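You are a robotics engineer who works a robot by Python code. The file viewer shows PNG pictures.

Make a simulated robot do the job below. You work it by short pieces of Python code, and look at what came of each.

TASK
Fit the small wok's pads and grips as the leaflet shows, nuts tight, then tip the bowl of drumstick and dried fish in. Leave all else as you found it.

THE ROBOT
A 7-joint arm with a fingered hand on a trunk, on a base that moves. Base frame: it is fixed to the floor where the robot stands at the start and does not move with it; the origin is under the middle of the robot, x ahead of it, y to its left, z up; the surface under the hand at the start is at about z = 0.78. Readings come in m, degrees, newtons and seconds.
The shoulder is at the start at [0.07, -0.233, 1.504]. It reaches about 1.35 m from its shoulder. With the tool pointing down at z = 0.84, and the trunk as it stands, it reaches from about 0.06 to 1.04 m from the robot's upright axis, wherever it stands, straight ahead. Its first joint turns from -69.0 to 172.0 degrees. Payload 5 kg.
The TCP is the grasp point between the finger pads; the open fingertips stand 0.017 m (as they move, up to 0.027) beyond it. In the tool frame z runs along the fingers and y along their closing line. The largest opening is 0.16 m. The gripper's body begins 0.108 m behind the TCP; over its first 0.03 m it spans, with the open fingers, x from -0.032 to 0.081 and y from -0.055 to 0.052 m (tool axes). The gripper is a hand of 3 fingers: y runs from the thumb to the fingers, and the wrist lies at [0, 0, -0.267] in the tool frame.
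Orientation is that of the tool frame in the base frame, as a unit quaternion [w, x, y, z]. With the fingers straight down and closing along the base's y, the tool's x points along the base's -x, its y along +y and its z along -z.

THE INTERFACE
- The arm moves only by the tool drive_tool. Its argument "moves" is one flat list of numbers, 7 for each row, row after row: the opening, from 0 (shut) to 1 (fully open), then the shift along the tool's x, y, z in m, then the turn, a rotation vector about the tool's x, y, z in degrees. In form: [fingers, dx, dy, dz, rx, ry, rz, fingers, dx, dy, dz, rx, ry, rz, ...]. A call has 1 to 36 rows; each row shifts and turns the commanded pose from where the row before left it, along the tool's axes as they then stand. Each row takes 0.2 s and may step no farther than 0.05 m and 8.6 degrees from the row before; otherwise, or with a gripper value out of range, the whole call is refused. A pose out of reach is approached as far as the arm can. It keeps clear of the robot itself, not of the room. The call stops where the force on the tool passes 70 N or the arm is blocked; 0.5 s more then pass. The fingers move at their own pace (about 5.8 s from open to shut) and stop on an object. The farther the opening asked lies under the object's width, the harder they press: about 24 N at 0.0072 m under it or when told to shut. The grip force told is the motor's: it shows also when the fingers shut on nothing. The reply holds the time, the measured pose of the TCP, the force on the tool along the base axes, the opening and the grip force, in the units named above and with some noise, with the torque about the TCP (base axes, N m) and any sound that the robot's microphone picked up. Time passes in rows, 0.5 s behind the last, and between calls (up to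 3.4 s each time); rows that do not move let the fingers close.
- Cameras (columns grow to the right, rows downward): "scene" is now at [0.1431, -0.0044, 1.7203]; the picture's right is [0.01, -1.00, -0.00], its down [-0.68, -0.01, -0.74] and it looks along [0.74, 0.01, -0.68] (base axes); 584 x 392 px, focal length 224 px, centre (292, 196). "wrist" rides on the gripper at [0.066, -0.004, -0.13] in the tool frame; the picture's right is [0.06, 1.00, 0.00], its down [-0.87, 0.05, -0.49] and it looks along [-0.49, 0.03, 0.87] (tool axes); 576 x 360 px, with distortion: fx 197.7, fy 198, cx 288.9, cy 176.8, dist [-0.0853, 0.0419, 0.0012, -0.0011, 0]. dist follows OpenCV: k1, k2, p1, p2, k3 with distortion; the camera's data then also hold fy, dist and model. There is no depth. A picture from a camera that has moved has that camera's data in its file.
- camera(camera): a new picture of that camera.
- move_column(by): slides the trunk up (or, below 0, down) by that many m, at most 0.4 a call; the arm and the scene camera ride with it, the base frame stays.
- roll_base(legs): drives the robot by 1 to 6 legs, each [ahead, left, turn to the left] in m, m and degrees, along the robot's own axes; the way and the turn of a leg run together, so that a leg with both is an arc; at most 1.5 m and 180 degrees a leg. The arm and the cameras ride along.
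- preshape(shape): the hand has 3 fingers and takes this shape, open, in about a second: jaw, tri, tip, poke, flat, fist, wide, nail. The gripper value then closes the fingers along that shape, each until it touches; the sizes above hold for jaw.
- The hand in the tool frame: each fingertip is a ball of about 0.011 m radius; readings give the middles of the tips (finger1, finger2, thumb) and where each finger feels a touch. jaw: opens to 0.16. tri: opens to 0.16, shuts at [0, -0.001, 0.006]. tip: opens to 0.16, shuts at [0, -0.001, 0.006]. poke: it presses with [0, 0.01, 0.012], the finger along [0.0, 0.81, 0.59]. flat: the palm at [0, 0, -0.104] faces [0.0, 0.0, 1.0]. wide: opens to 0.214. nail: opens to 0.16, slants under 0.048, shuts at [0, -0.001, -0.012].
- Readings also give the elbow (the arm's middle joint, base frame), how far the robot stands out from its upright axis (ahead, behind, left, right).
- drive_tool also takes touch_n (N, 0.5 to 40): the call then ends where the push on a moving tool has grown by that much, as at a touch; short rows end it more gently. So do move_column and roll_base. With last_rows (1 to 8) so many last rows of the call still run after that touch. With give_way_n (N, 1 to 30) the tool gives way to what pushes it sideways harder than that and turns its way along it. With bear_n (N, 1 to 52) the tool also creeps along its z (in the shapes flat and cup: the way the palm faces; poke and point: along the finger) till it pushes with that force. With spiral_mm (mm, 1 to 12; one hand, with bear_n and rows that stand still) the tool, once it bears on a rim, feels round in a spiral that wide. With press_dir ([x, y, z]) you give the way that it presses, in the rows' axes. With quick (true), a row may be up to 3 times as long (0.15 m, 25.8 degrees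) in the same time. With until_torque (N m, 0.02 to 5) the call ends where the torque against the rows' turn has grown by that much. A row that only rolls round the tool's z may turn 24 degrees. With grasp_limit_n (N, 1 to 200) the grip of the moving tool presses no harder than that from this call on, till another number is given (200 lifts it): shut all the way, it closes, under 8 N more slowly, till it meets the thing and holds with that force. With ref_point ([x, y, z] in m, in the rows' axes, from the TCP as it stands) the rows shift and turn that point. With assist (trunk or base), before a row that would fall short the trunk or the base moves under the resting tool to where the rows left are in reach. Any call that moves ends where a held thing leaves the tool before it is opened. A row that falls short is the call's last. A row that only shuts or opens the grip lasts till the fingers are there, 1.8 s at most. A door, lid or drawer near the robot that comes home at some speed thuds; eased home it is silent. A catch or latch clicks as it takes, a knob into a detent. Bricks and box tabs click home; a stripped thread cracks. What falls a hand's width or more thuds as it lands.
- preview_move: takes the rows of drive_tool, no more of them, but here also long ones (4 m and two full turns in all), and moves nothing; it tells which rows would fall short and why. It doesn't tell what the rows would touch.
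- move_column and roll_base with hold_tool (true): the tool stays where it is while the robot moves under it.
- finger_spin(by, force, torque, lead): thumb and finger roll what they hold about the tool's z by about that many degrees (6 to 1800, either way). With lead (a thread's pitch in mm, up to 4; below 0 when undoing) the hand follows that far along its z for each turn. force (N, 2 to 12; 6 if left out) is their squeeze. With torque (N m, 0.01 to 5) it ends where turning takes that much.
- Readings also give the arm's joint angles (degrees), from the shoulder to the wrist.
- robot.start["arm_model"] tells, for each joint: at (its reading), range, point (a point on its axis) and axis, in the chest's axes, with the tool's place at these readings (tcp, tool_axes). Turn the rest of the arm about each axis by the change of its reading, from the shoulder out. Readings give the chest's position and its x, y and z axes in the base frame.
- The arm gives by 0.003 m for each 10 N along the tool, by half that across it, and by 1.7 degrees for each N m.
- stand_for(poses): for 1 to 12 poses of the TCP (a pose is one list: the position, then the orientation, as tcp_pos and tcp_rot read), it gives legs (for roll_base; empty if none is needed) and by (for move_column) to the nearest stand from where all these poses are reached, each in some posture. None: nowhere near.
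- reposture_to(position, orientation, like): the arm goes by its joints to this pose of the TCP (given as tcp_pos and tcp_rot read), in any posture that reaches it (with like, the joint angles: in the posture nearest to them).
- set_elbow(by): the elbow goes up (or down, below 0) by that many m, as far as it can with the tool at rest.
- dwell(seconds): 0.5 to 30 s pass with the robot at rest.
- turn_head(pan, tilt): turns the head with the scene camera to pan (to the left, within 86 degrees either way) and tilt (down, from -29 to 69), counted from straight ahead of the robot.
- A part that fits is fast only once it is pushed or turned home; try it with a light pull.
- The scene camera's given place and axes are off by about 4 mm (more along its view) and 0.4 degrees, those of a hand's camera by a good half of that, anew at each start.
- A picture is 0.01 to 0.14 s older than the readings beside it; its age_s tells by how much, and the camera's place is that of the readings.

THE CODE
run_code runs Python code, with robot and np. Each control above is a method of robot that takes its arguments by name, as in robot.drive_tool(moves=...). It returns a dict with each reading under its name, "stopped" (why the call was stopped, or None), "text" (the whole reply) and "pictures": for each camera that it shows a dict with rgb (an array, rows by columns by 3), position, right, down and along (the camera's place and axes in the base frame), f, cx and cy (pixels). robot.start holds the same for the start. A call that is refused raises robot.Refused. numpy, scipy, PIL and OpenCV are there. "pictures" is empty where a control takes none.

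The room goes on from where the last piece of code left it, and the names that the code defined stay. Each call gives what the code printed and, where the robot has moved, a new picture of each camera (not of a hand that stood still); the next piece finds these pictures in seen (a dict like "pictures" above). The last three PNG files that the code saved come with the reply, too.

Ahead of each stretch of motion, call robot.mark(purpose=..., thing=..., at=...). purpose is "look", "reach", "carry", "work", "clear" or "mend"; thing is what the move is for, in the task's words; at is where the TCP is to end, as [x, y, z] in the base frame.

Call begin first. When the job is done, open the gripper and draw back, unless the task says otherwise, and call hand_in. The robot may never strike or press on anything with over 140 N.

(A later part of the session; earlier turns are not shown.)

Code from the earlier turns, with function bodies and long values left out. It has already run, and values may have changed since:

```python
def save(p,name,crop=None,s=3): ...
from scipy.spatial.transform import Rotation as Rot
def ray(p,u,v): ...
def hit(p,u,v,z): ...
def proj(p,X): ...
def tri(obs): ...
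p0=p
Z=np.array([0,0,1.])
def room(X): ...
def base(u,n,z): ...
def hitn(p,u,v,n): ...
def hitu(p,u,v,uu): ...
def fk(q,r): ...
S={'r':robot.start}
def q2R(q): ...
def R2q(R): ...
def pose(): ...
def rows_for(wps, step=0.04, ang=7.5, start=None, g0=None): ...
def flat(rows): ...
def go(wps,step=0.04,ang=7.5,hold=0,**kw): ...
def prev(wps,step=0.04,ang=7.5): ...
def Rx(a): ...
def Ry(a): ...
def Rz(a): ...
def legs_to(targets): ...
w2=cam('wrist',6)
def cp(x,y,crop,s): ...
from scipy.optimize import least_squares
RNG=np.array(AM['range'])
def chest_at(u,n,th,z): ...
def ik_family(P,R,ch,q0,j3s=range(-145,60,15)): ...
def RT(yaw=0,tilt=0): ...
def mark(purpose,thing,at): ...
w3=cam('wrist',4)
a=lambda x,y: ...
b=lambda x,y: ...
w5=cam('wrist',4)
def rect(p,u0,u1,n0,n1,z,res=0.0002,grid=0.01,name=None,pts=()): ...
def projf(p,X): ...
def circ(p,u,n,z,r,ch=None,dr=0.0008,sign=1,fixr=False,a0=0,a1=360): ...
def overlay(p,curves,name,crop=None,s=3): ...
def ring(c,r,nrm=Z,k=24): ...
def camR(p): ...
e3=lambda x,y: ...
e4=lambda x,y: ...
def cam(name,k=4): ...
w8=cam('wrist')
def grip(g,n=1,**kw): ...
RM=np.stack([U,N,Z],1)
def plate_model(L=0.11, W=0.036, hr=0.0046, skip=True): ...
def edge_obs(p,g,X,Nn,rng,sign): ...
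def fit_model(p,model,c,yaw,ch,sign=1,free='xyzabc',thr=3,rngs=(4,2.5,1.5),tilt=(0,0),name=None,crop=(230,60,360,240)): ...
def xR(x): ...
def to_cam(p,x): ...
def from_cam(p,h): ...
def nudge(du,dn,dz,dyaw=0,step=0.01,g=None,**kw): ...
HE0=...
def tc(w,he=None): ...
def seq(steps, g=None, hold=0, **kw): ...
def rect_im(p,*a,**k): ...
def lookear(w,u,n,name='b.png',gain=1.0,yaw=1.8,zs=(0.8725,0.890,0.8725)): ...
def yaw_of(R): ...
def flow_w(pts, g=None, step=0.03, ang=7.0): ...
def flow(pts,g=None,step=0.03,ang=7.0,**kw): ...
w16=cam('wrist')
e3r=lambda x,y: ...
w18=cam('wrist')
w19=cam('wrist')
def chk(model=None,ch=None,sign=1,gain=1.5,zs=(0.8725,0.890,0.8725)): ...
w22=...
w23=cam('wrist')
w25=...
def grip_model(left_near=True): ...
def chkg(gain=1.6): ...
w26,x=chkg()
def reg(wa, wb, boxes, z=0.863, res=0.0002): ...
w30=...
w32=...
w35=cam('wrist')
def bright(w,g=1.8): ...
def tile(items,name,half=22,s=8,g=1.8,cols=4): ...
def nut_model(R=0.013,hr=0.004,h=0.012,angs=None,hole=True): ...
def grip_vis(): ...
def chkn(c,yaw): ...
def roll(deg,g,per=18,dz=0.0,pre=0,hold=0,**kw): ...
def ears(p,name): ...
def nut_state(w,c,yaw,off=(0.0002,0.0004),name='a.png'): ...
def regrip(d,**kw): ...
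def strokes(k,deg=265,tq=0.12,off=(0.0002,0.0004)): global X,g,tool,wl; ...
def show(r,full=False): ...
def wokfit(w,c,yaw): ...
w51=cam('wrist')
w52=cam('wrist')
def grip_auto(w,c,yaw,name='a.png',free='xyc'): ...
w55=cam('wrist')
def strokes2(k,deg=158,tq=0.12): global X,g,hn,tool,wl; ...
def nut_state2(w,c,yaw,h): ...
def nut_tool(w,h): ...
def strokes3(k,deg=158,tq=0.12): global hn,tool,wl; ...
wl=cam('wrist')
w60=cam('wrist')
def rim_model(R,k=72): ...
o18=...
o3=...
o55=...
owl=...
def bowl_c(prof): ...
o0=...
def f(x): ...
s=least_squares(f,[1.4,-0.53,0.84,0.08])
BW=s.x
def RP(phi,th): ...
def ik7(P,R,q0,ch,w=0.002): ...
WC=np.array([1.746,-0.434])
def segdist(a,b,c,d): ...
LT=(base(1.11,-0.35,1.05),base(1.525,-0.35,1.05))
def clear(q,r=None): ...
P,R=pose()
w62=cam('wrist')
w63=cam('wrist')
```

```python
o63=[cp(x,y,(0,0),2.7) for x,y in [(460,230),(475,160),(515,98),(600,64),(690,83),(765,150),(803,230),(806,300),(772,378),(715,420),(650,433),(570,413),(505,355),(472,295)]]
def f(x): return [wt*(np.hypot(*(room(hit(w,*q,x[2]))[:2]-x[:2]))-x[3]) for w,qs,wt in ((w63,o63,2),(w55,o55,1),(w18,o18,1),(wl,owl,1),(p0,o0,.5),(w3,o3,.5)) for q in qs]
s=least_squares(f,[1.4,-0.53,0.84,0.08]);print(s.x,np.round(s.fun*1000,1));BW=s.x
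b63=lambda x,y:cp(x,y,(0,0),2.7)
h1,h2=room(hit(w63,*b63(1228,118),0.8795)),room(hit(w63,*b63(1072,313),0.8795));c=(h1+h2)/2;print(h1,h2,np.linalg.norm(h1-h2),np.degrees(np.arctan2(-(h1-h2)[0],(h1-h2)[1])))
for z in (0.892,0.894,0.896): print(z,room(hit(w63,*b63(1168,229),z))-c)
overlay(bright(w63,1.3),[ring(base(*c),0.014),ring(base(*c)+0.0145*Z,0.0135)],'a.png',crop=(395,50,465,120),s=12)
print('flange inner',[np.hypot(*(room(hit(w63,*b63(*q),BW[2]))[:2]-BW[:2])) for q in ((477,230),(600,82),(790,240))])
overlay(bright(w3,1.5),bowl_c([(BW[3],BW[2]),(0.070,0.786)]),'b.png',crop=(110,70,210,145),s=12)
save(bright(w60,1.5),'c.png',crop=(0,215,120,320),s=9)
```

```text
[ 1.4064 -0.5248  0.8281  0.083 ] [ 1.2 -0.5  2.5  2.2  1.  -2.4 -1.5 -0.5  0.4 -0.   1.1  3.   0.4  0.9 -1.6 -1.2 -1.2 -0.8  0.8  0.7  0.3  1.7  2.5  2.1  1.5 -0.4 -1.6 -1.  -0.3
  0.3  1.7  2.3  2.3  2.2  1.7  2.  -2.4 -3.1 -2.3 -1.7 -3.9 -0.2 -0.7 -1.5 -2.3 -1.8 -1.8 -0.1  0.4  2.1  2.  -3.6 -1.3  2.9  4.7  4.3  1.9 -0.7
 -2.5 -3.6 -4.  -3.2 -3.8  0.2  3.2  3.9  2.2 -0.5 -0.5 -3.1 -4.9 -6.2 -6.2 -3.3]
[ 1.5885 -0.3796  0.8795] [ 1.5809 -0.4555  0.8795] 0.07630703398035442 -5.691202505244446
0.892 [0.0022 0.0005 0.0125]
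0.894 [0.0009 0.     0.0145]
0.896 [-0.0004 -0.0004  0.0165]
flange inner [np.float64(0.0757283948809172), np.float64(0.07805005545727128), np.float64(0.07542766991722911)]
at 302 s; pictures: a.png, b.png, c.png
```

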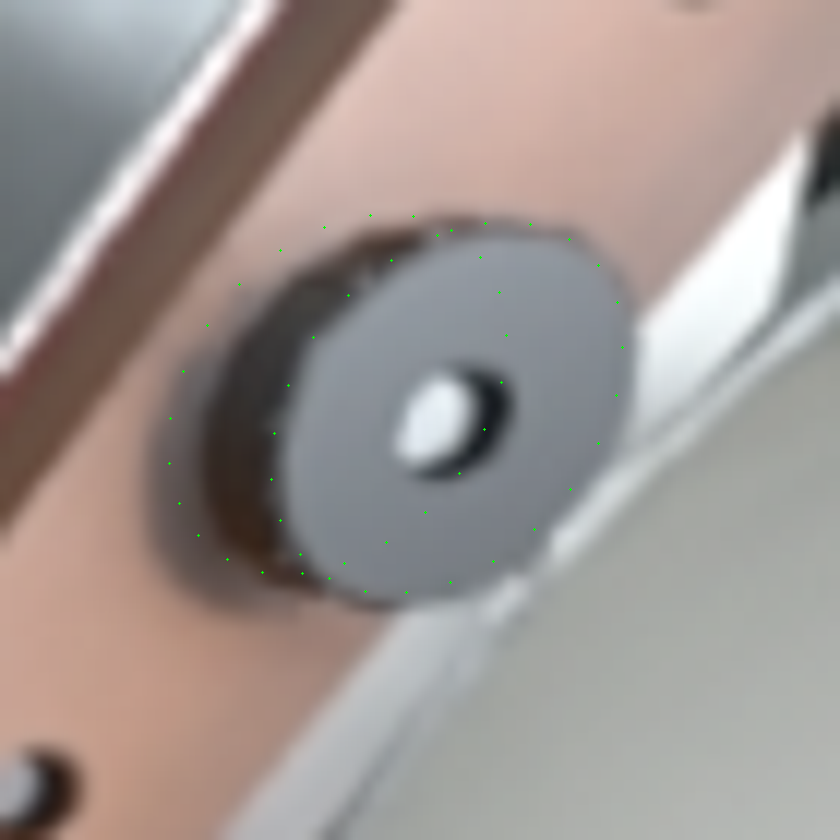

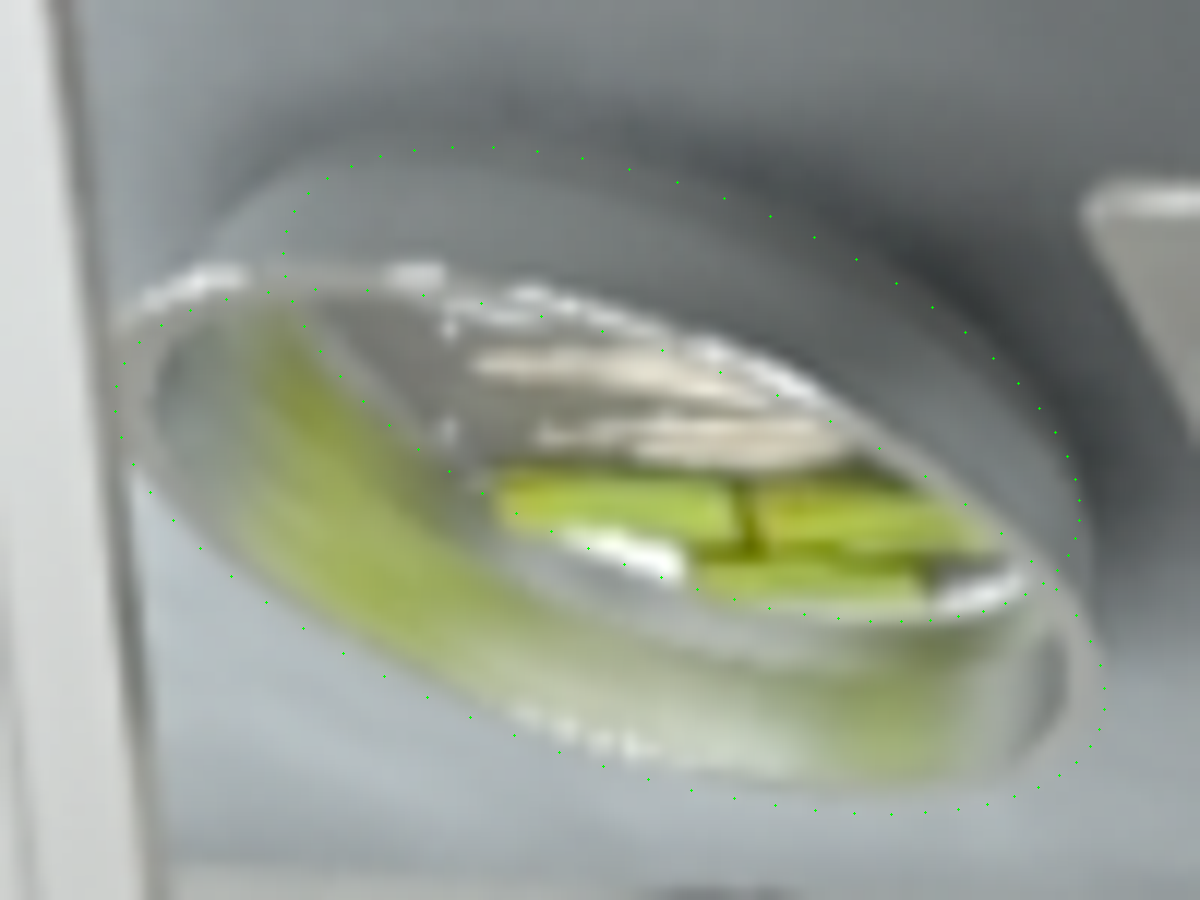

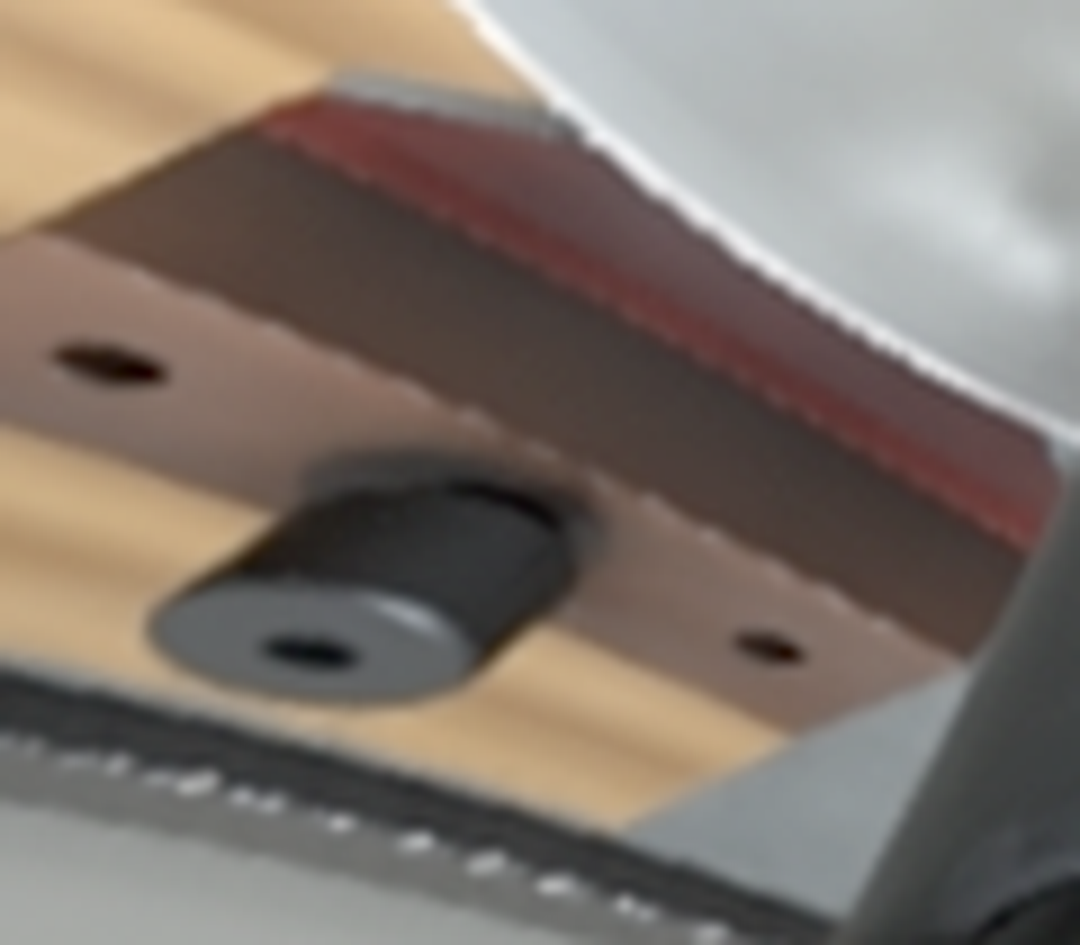

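```python
from scipy.ndimage import gaussian_filter
def ncc(wa,wb,box,z):
    a,b=[rect(w,*box,z,res=0.0005).mean(2) for w in (wa,wb)]
    a=a-gaussian_filter(a,16);b=b-gaussian_filter(b,16);return (a*b).sum()/np.sqrt((a*a).sum()*(b*b).sum())
zs=np.arange(0.786,0.801,0.0005)
for nm,(wa,wb,box) in dict(a=(w25,w23,(1.93,1.975,-0.36,-0.32)),b=(w26,w52,(1.935,1.975,-0.6,-0.5)),c=(w51,w30,(2.05,2.09,-0.49,-0.42)),d=(w5,w23,(2.15,2.23,-0.42,-0.36)),e=(w16,w30,(2.19,2.225,-0.44,-0.40)),f=(w51,w52,(1.935,1.96,-0.48,-0.44))).items():
    v=[ncc(wa,wb,box,z) for z in zs];v2=[ncc(tc(wa),tc(wb),box,z) for z in zs];print(nm,zs[np.argmax(v)].round(4),round(max(v),2),zs[np.argmax(v2)].round(4))
N1=base(2.0192,-0.5487,0.809)
tile([(w,N1-0.006*Z,[]) for w in (w18,w22,w32,w35)],'a.png',half=24,s=8,g=1.6)
NL=hit(w60,*cp(310,651,(0,215),9),0.895)
tile([(w60,NL-0.006*Z,[]),(w8,N1-0.006*Z,[]),(w2,N1,[])],'b.png',half=38,s=7,g=1.8,cols=3)
```

```text
a 0.786 0.36 0.7875
b 0.7925 0.21 0.7905
c 0.7945 0.53 0.7955
d 0.79 0.22 0.7955
e 0.7935 0.87 0.793
f 0.786 0.24 0.786
at 302 s; pictures: a.png, b.png
```

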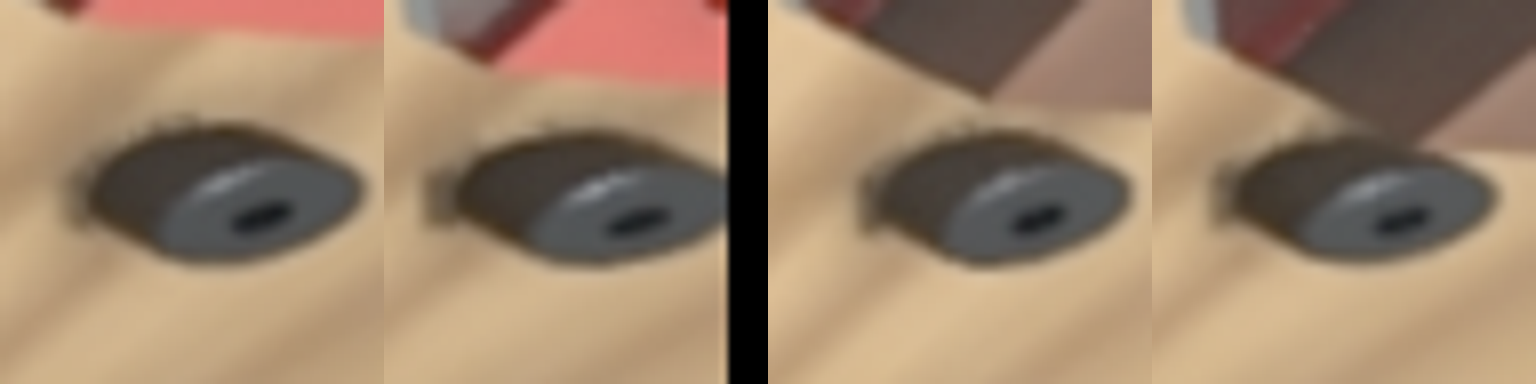

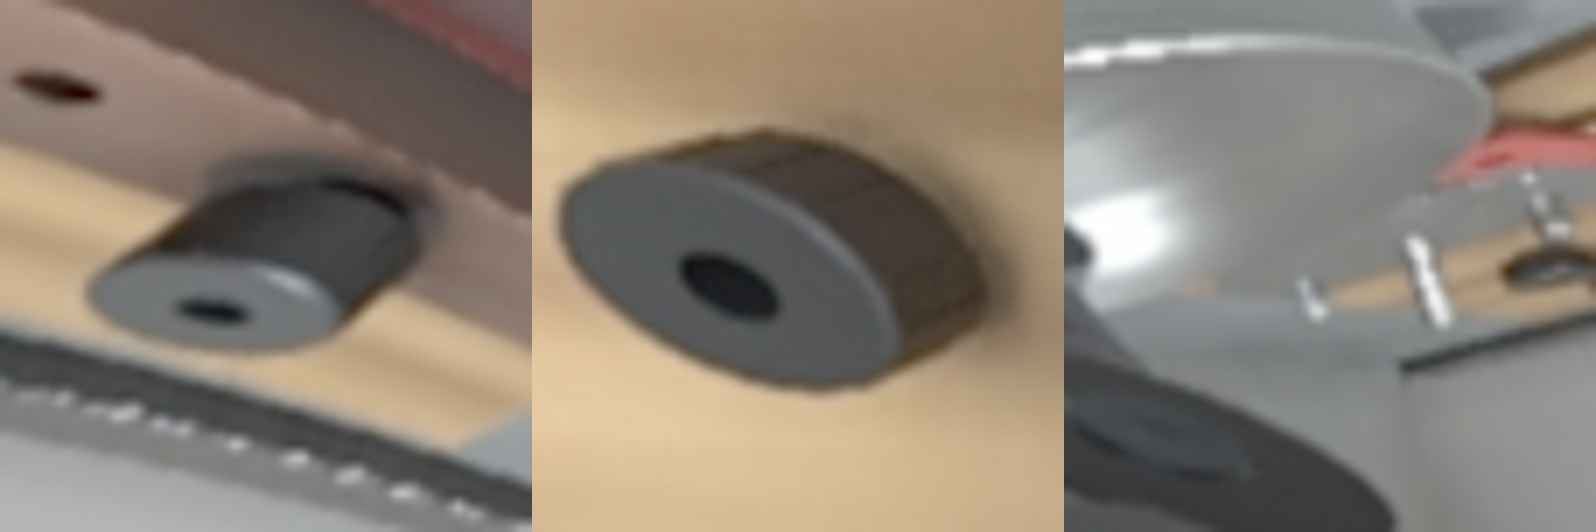

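```python
e=lambda x,y:cp(x,y,(0,215),9)
for zg in (0.8795,0.882):
    h1,h2=hit(w60,*e(110,363),zg),hit(w60,*e(770,647),zg);c=(h1+h2)/2;print(room(c),np.linalg.norm(h1-h2))
    o,d=ray(w60,*e(310,651));t=((c-o)[:2]@d[:2])/(d[:2]@d[:2]);print('top',room(o+t*d)-room(c))
h1,h2=hit(w60,*e(110,363),0.8795),hit(w60,*e(770,647),0.8795);c=(h1+h2)/2
overlay(bright(w60,1.8),[ring(c,0.014,k=40),ring(c+0.014*Z,0.014,k=40)],'a.png',crop=(5,250,80,305),s=14)
T8=hit(w8,*(projf(w8,N1-0.006*Z)[0].round()-38+np.array([730-532+.5,287.5])/7-.5),0.809)
overlay(bright(w8,1.8),[ring(T8-0.001*Z,0.014,k=40),ring(T8-0.014*Z,0.014,k=40)],'b.png',crop=(22,130,100,190),s=14)
```

```text
[ 1.9053 -0.4424  0.8795] 0.07610309530409995
top [-0.      0.0004  0.0162]
[ 1.8993 -0.443   0.882 ] 0.07481408623729617
top [-0.      0.0004  0.0159]
at 302 s; pictures: a.png, b.png
```

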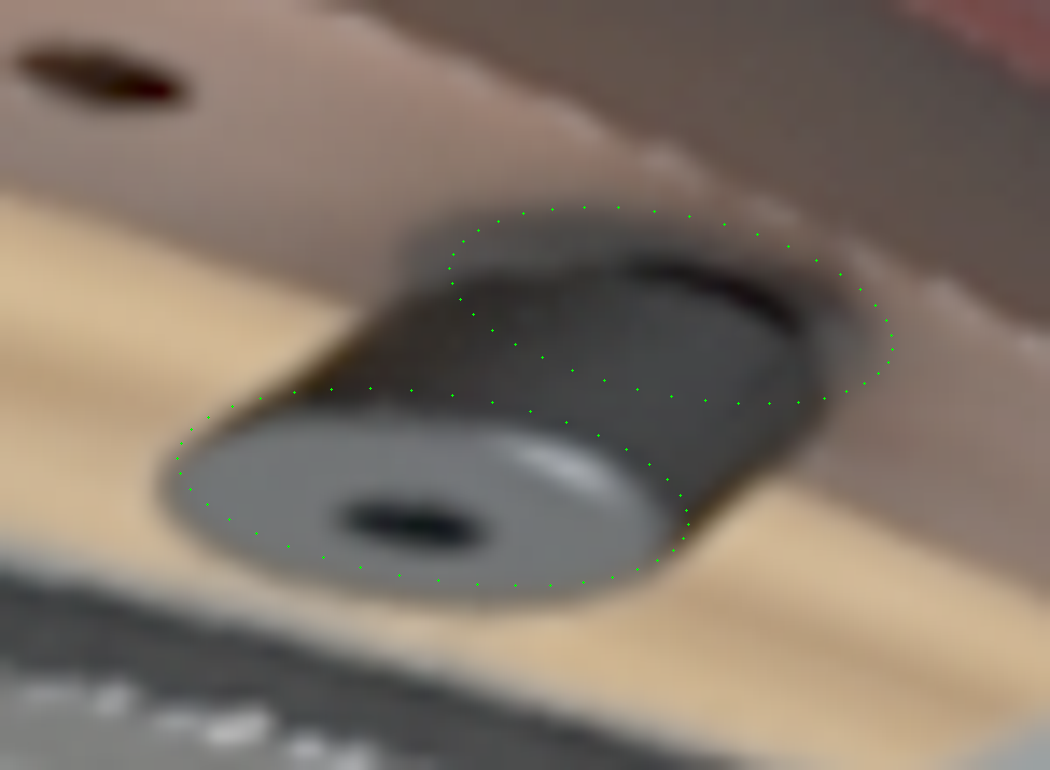

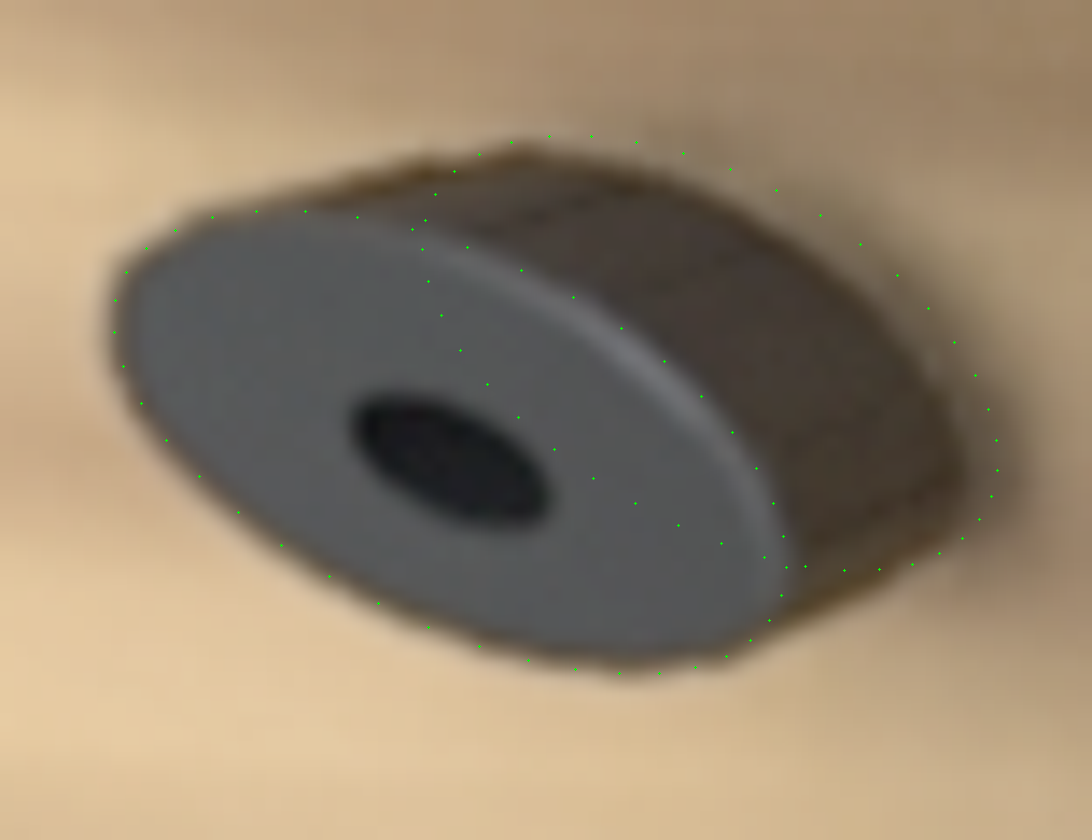

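```python
r=show(robot.preshape(shape='wide'));S['g']=1.0;print(r['fingertips'])
PHI=210;PRE=35
RG=RP(PHI,-PRE);BC=base(*BW[:3])
PG=BC+0.021*RG[:,2]
PA=PG-0.045*RG[:,2]+0.035*Z
print(room(PG),room(PA))
W=[(base(1.455,-0.522,0.945),RT(-25)@Ry(-10),1.0),(PA,RG,1.0)]
pr=prev(W+[(PG,RG,1.0)])
assert 'every row is in reach' in pr['text']
r=go(W,step=0.02);print(clear(r['joint angles']))
w64=cam('wrist');overlay(w64,[ring(BC,0.083,k=60)],'a.png',s=2.7)
```

```text
t: 303.3 | force: [0.0, 0.4, 0.2] | wrist_torque: [-0.01, -0.03, 0.03] | width: 0.2136 | gripper_force: 0.0 | joint angles: [83.8, 46.0, -101.8, 86.4, -73.0, -3.8, 20.3] | room [ 1.4809 -0.5214  0.9655] yaw 19.9 elbow [ 1.24 -0.19  1.46]
[[0.015, 0.1183, -0.0108], [-0.0147, 0.1184, -0.0115], [0.0004, -0.1191, -0.0146]]
[ 1.3959 -0.5308  0.8109] [ 1.4183 -0.5179  0.8827]
15 rows
every row is in reach
fingertips at the last pose, as now bent (base frame): [[1.595, -0.069, 0.812], [1.58, -0.087, 0.83], [1.406, 0.075, 0.825]]
t: 306.4 | force: [-1.0, 1.0, 0.2] | wrist_torque: [-0.04, -0.01, 0.01] | width: 0.2128 | gripper_force: 0.0 | joint angles: [76.0, 40.8, -106.8, 89.5, -77.9, -43.6, 114.5] | room [ 1.4192 -0.5185  0.8846] yaw -59.8 elbow [ 1.28 -0.2   1.39]
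[0.369, 0.188, 0.108, 0.101]
at 306 s; pictures: scene, wrist, a.png
```

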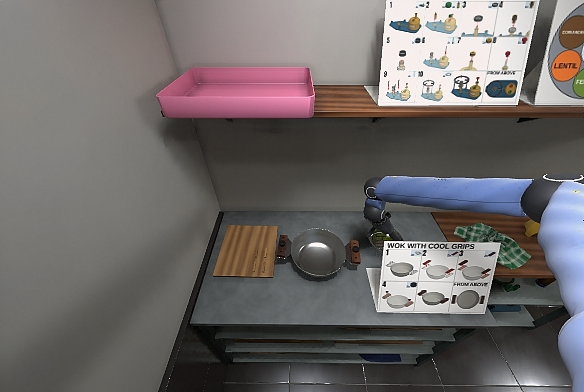

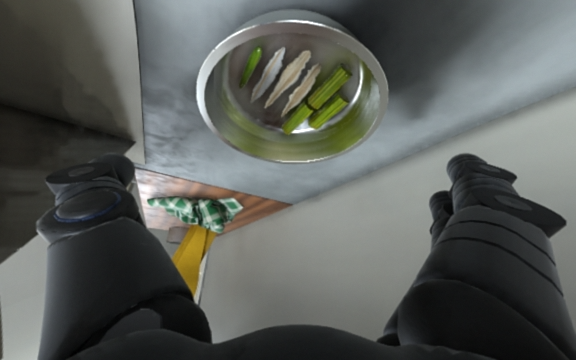

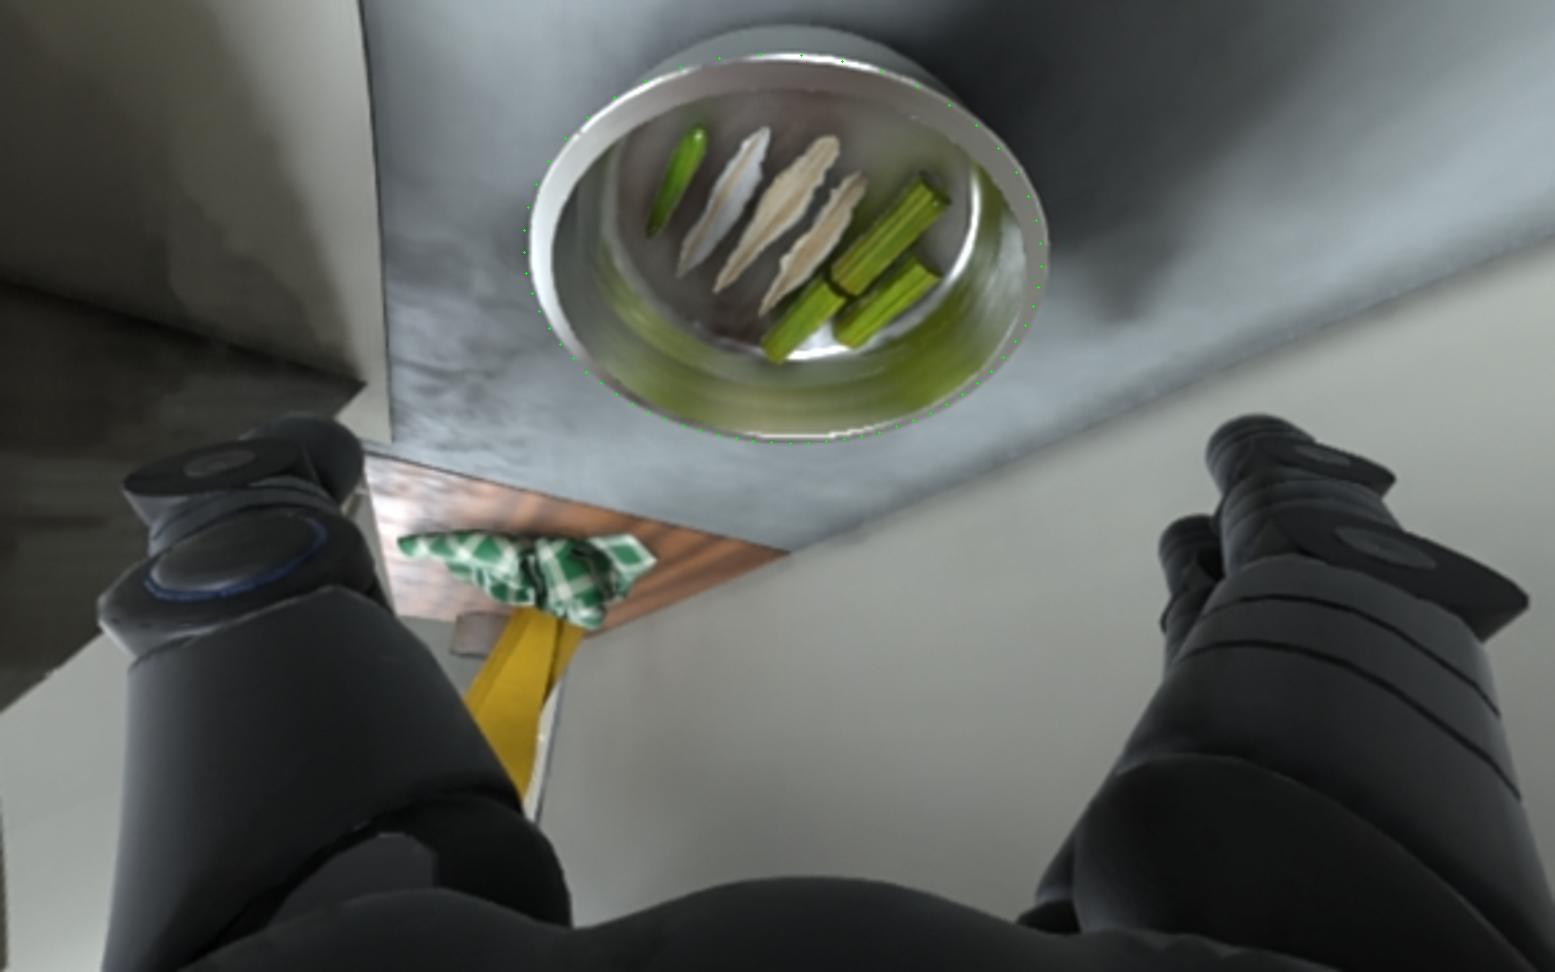

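```python
def intool(w,u,v,x):
    q=dict(w);q['position']=HE0[0];q['right'],q['down'],q['along']=HE0[1].T;o,d=ray(q,u,v);return o+d*(x-o[0])/d[0]
print([intool(w64,*b63(*q),x) for q,x in (((220,463),.012),((235,548),.014),((1325,457),.026),((1385,545),.028))])
r=go([(PG-0.012*RG[:,2]+0.006*Z,RG,0.88,0.012)],touch_n=6);print(r['fingertips'],clear(r['joint angles']))
w65=cam('wrist');overlay(bright(w65,1.4),[ring(BC,0.083,k=60)],'a.png',s=2.7)
```

```text
[array([ 0.012 , -0.1107, -0.0411]), array([ 0.014 , -0.0821, -0.0688]), array([ 0.026 ,  0.1085, -0.039 ]), array([ 0.028 ,  0.0827, -0.0729])]
t: 309.4 | force: [0.6, -0.9, -1.4] | wrist_torque: [0.0, 0.01, -0.02] | width: 0.1883 | gripper_force: 0.1 | joint angles: [72.6, 39.9, -108.2, 83.6, -69.9, -44.3, 108.1] | room [ 1.3995 -0.5259  0.8246] yaw -59.9 elbow [ 1.29 -0.2   1.36]
[[0.0148, 0.1035, -0.0028], [-0.015, 0.1044, -0.0018], [-0.0001, -0.106, -0.0041]] [0.344, 0.145, 0.095, 0.095]
at 309 s; pictures: scene, wrist, a.png
```

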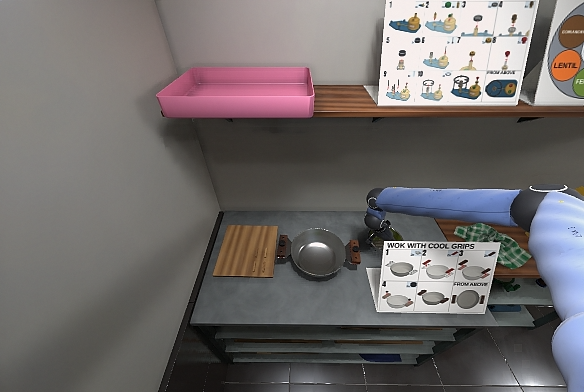

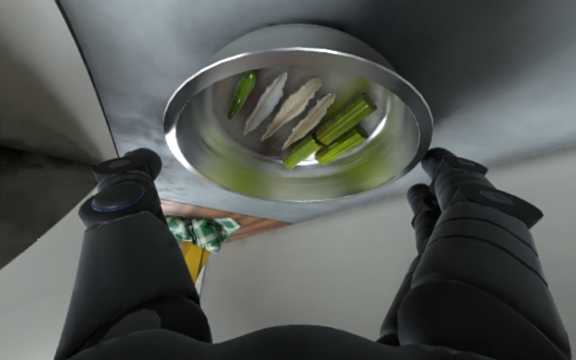

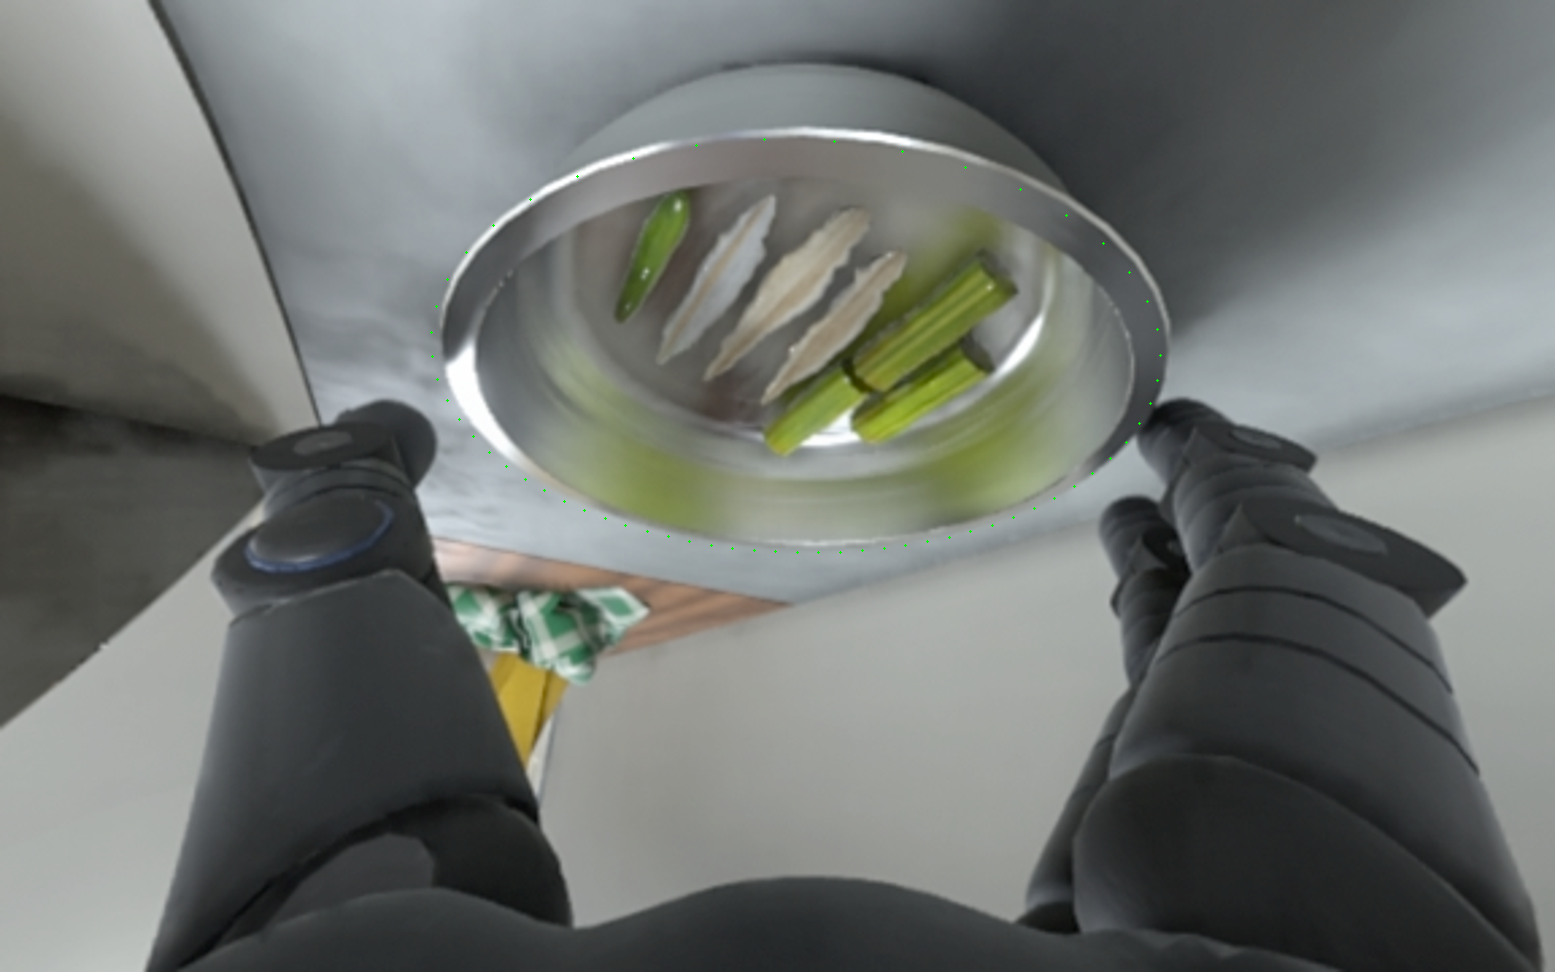

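```python
print('0.188',[intool(w65,*b63(*q),x) for q,x in (((323,441),.012),((320,530),.014),((1256,440),.026),((1340,530),.028))])
print('0.160',[intool(w63,*b63(*q),x) for q,x in (((410,431),.012),((367,520),.014),((1172,423),.026),((1243,503),.028))])
o65=[b63(*q) for q in [(441,335),(470,255),(560,180),(680,140),(810,127),(950,147),(1070,200),(1150,275),(1170,345),(1140,425),(1060,487),(950,530),(820,546),(680,535),(560,490),(475,420)]]
o64=[b63(*q) for q in [(529,250),(560,150),(640,83),(800,52),(940,92),(1025,175),(1050,255),(1015,350),(920,418),(800,442),(680,422),(575,355)]]
for cv in (lambda w:w,tc):
    def f(x): return [(np.hypot(*(room(hit(cv(w),*q,x[2]))[:2]-x[:2]))-x[3]) for w,qs in ((w63,o63),(w64,o64),(w65,o65)) for q in qs]
    s=least_squares(f,[1.4,-0.53,0.84,0.08]);print(s.x,np.abs(s.fun).max())
def f(x): return [(np.hypot(*(room(hit(tc(w65),*q,x[2]))[:2]-x[:2]))-s.x[3]) for q in o65]
s2=least_squares(f,s.x[:3]);print(s2.x,w65['R'].T@(base(*s2.x)-w65['P']))
save(bright(w63,1.6),'a.png',crop=(90,130,210,250),s=7);save(bright(w63,1.6),'b.png',crop=(380,130,510,250),s=7)
save(bright(robot.start['pictures']['scene'],1.5),'c.png',crop=(295,185,355,245),s=14)
```

```text
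0.188 [array([ 0.012 , -0.0997, -0.0296]), array([ 0.014 , -0.0738, -0.0635]), array([ 0.026 ,  0.0998, -0.0322]), array([ 0.028 ,  0.0799, -0.0697])]
0.160 [array([ 0.012 , -0.0849, -0.0226]), array([ 0.014 , -0.0685, -0.0601]), array([ 0.026 ,  0.0854, -0.0255]), array([ 0.028 ,  0.0705, -0.0633])]
[ 1.4054 -0.5267  0.8246  0.0845] 0.002116909447981985
[ 1.4062 -0.5266  0.8249  0.0842] 0.0025646821355824606
[ 1.4054 -0.527   0.8246] [ 0.0037  0.0038 -0.0026]
at 309 s; pictures: a.png, b.png, c.png
```

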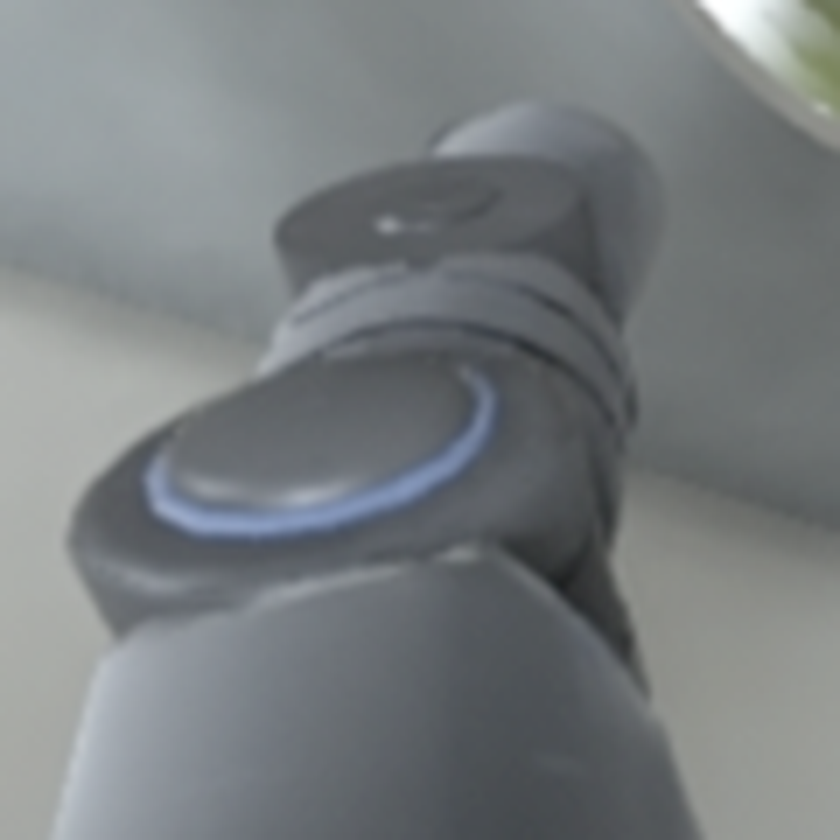

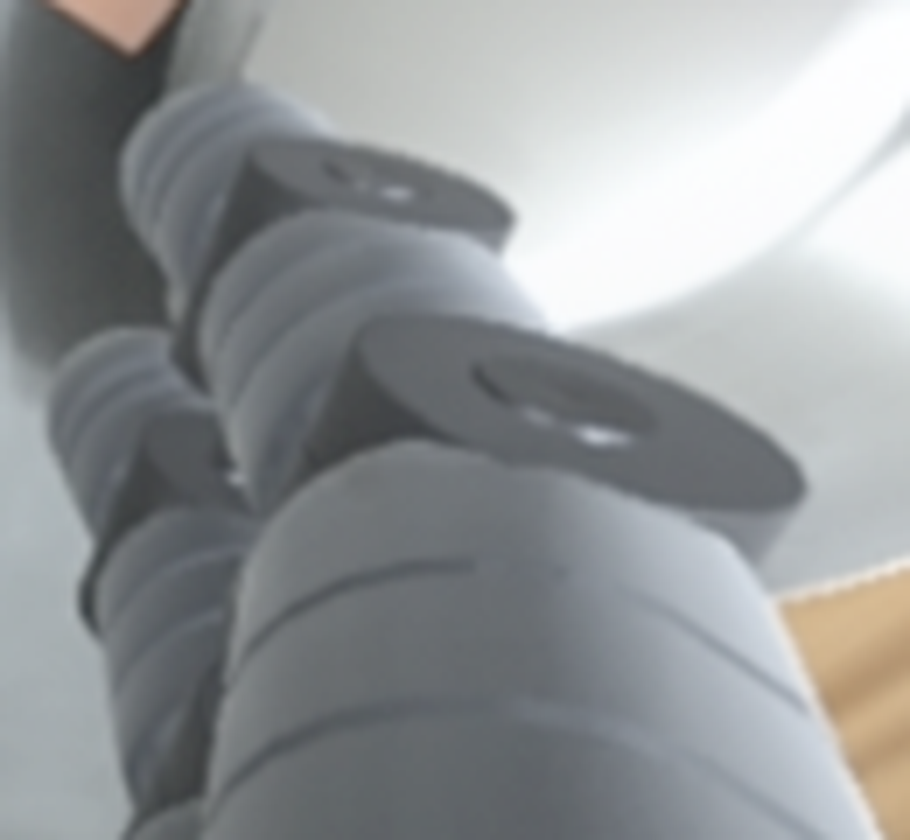

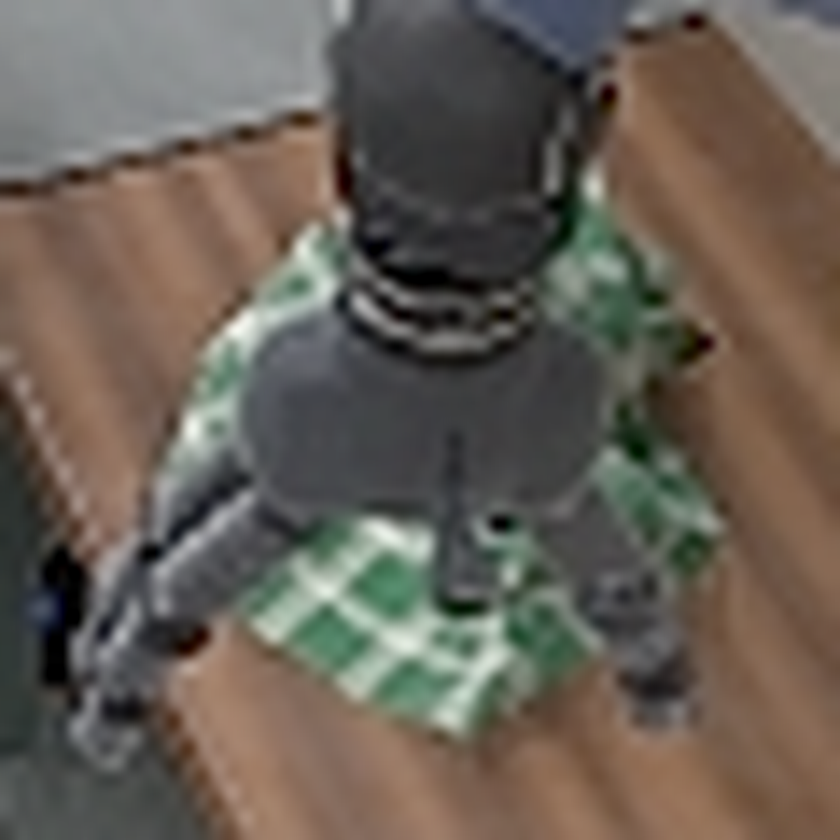

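```python
w=cam('wrist'); s=cam('scene')
save(w,'w.png',None,2); save(s,'s.png',None,2)
print(S['r']['text'])
```

```text
t: 309.4
tcp_pos: [1.4951, -0.0025, 0.8246]
tcp_rot: [0.127, 0.862, 0.408, -0.272]
force: [0.6, -0.9, -1.4]
wrist_torque: [0.0, 0.01, -0.02]
width: 0.1883
gripper_force: 0.1
shape: wide
fingertips: [[0.0148, 0.1035, -0.0028], [-0.015, 0.1044, -0.0018], [-0.0001, -0.106, -0.0041]]
joint angles: [72.6, 39.9, -108.2, 83.6, -69.9, -44.3, 108.1]
elbow: [1.277, 0.2596, 1.3637]
joints allow a turn about the tool's z of: [70.0, -290.0]
trunk travel left (down, up): [-0.898, 0.042]
robot x, y, heading: [1.6293, 0.9255, -69.8]
stands out: [0.936, 0.28, 0.28, 0.668]
chest position: [1.6287, 0.9182, 1.5076]
chest axes: [[0.3496, -0.9369, -0.0048], [0.9369, 0.3496, 0.0044], [-0.0025, -0.006, 1.0]]
head pan, tilt: [0.8, 42.2]
at 309 s; pictures: w.png, s.png
```

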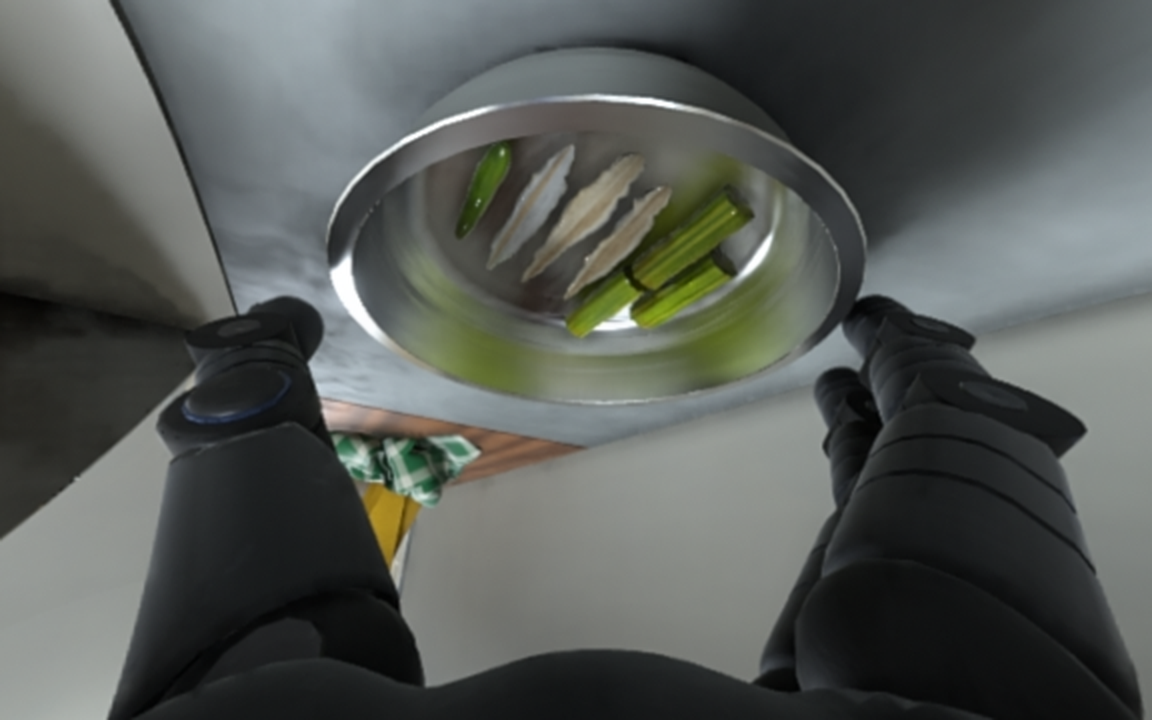

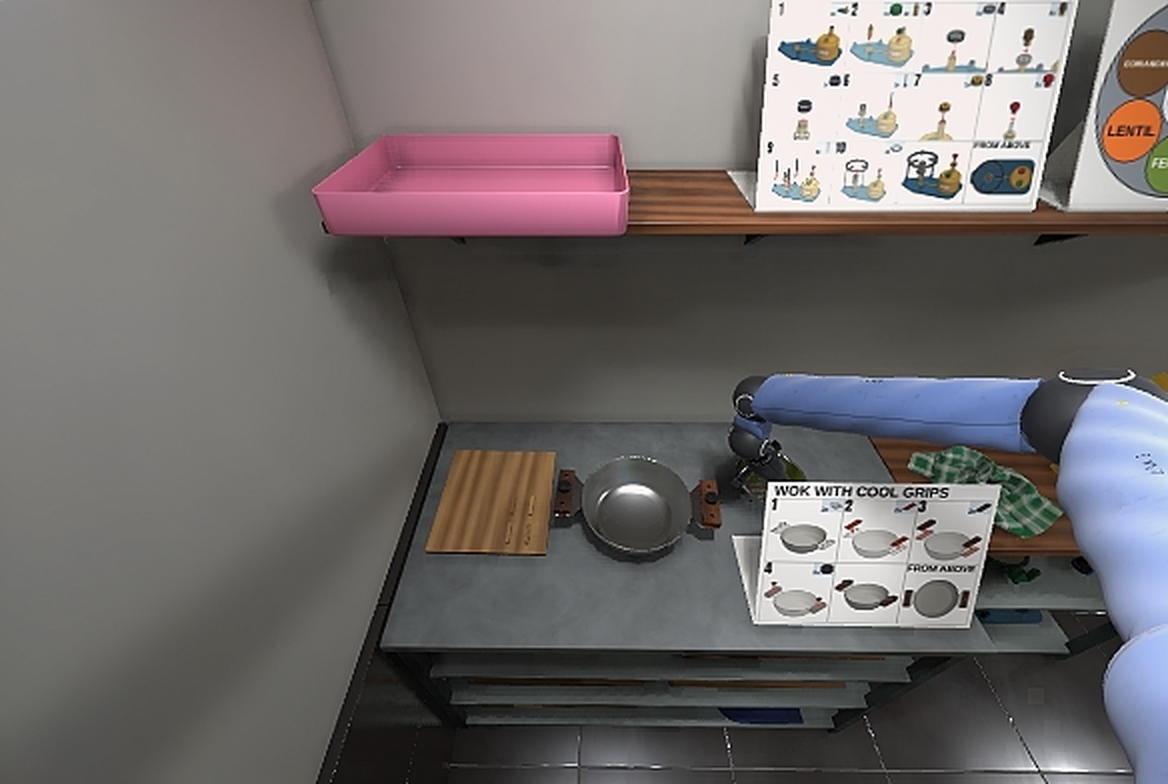

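```python
BW=base(1.4056,-0.5268,0.8247)
P,R=pose()
Pt=P+R@np.array([0.0037,0.0018,0.0108])
print(room(Pt))
mark('reach','bowl of drumstick and dried fish',Pt)
r=go([(Pt,RG,0.85,0.005)],touch_n=5)
if not r['stopped']:
    r=grip(0.6,2,grasp_limit_n=18)
    print(r['text'])
w=cam('wrist');save(w,'w.png',None,2)
```

```text
[ 1.3977 -0.529   0.8136]
t: 310.4 | force: [0.0, 1.0, 0.4] | wrist_torque: [-0.03, -0.02, -0.04] | width: 0.1805 | gripper_force: 0.1 | joint angles: [71.8, 39.4, -108.2, 82.1, -68.5, -44.5, 107.4] | room [ 1.3984 -0.529   0.8146] yaw -60.4 elbow [ 1.29 -0.2   1.35]
t: 311.8 | force: [0.4, 1.6, 5.7] | mean force: [0.35, 0.68, 2.04] | wrist_torque: [0.05, 0.06, 0.02] | width: 0.1631 | gripper_force: 17.9 | touch: [[0.0142, 0.0806, -0.0213], [-0.0131, 0.0807, -0.0023], [0.0018, -0.0854, -0.013]] | joint angles: [71.9, 39.4, -108.2, 82.3, -68.6, -44.4, 107.4] | room [ 1.3993 -0.5278  0.8161] yaw -60.3 elbow [ 1.29 -0.2   1.35]
[[0.0144, 0.0939, 0.0044], [-0.0154, 0.0883, 0.0071], [-0.0004, -0.0969, 0.0024]]
t: 311.8
tcp_pos: [1.4955, -0.0043, 0.8161]
tcp_rot: [0.13, 0.863, 0.404, -0.273]
force: [0.4, 1.6, 5.7]
mean force: [0.35, 0.68, 2.04]
wrist_torque: [0.05, 0.06, 0.02]
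width: 0.1631
gripper_force: 17.9
shape: wide
fingertips: [[0.0144, 0.0939, 0.0044], [-0.0154, 0.0883, 0.0071], [-0.0004, -0.0969, 0.0024]]
touch: [[0.0142, 0.0806, -0.0213], [-0.0131, 0.0807, -0.0023], [0.0018, -0.0854, -0.013]]
joint angles: [71.9, 39.4, -108.2, 82.3, -68.6, -44.4, 107.4]
elbow: [1.2787, 0.262, 1.3536]
joints allow a turn about the tool's z of: [280.0, -290.0]
trunk travel left (down, up): [-0.898, 0.042]
robot x, y, heading: [1.6293, 0.9255, -69.8]
stands out: [0.929, 0.28, 0.28, 0.664]
chest position: [1.6288, 0.9182, 1.5072]
chest axes: [[0.3496, -0.9369, -0.0042], [0.9369, 0.3496, 0.004], [-0.0023, -0.0054, 1.0]]
head pan, tilt: [0.8, 42.2]
at 312 s; pictures: scene, wrist, w.png
```

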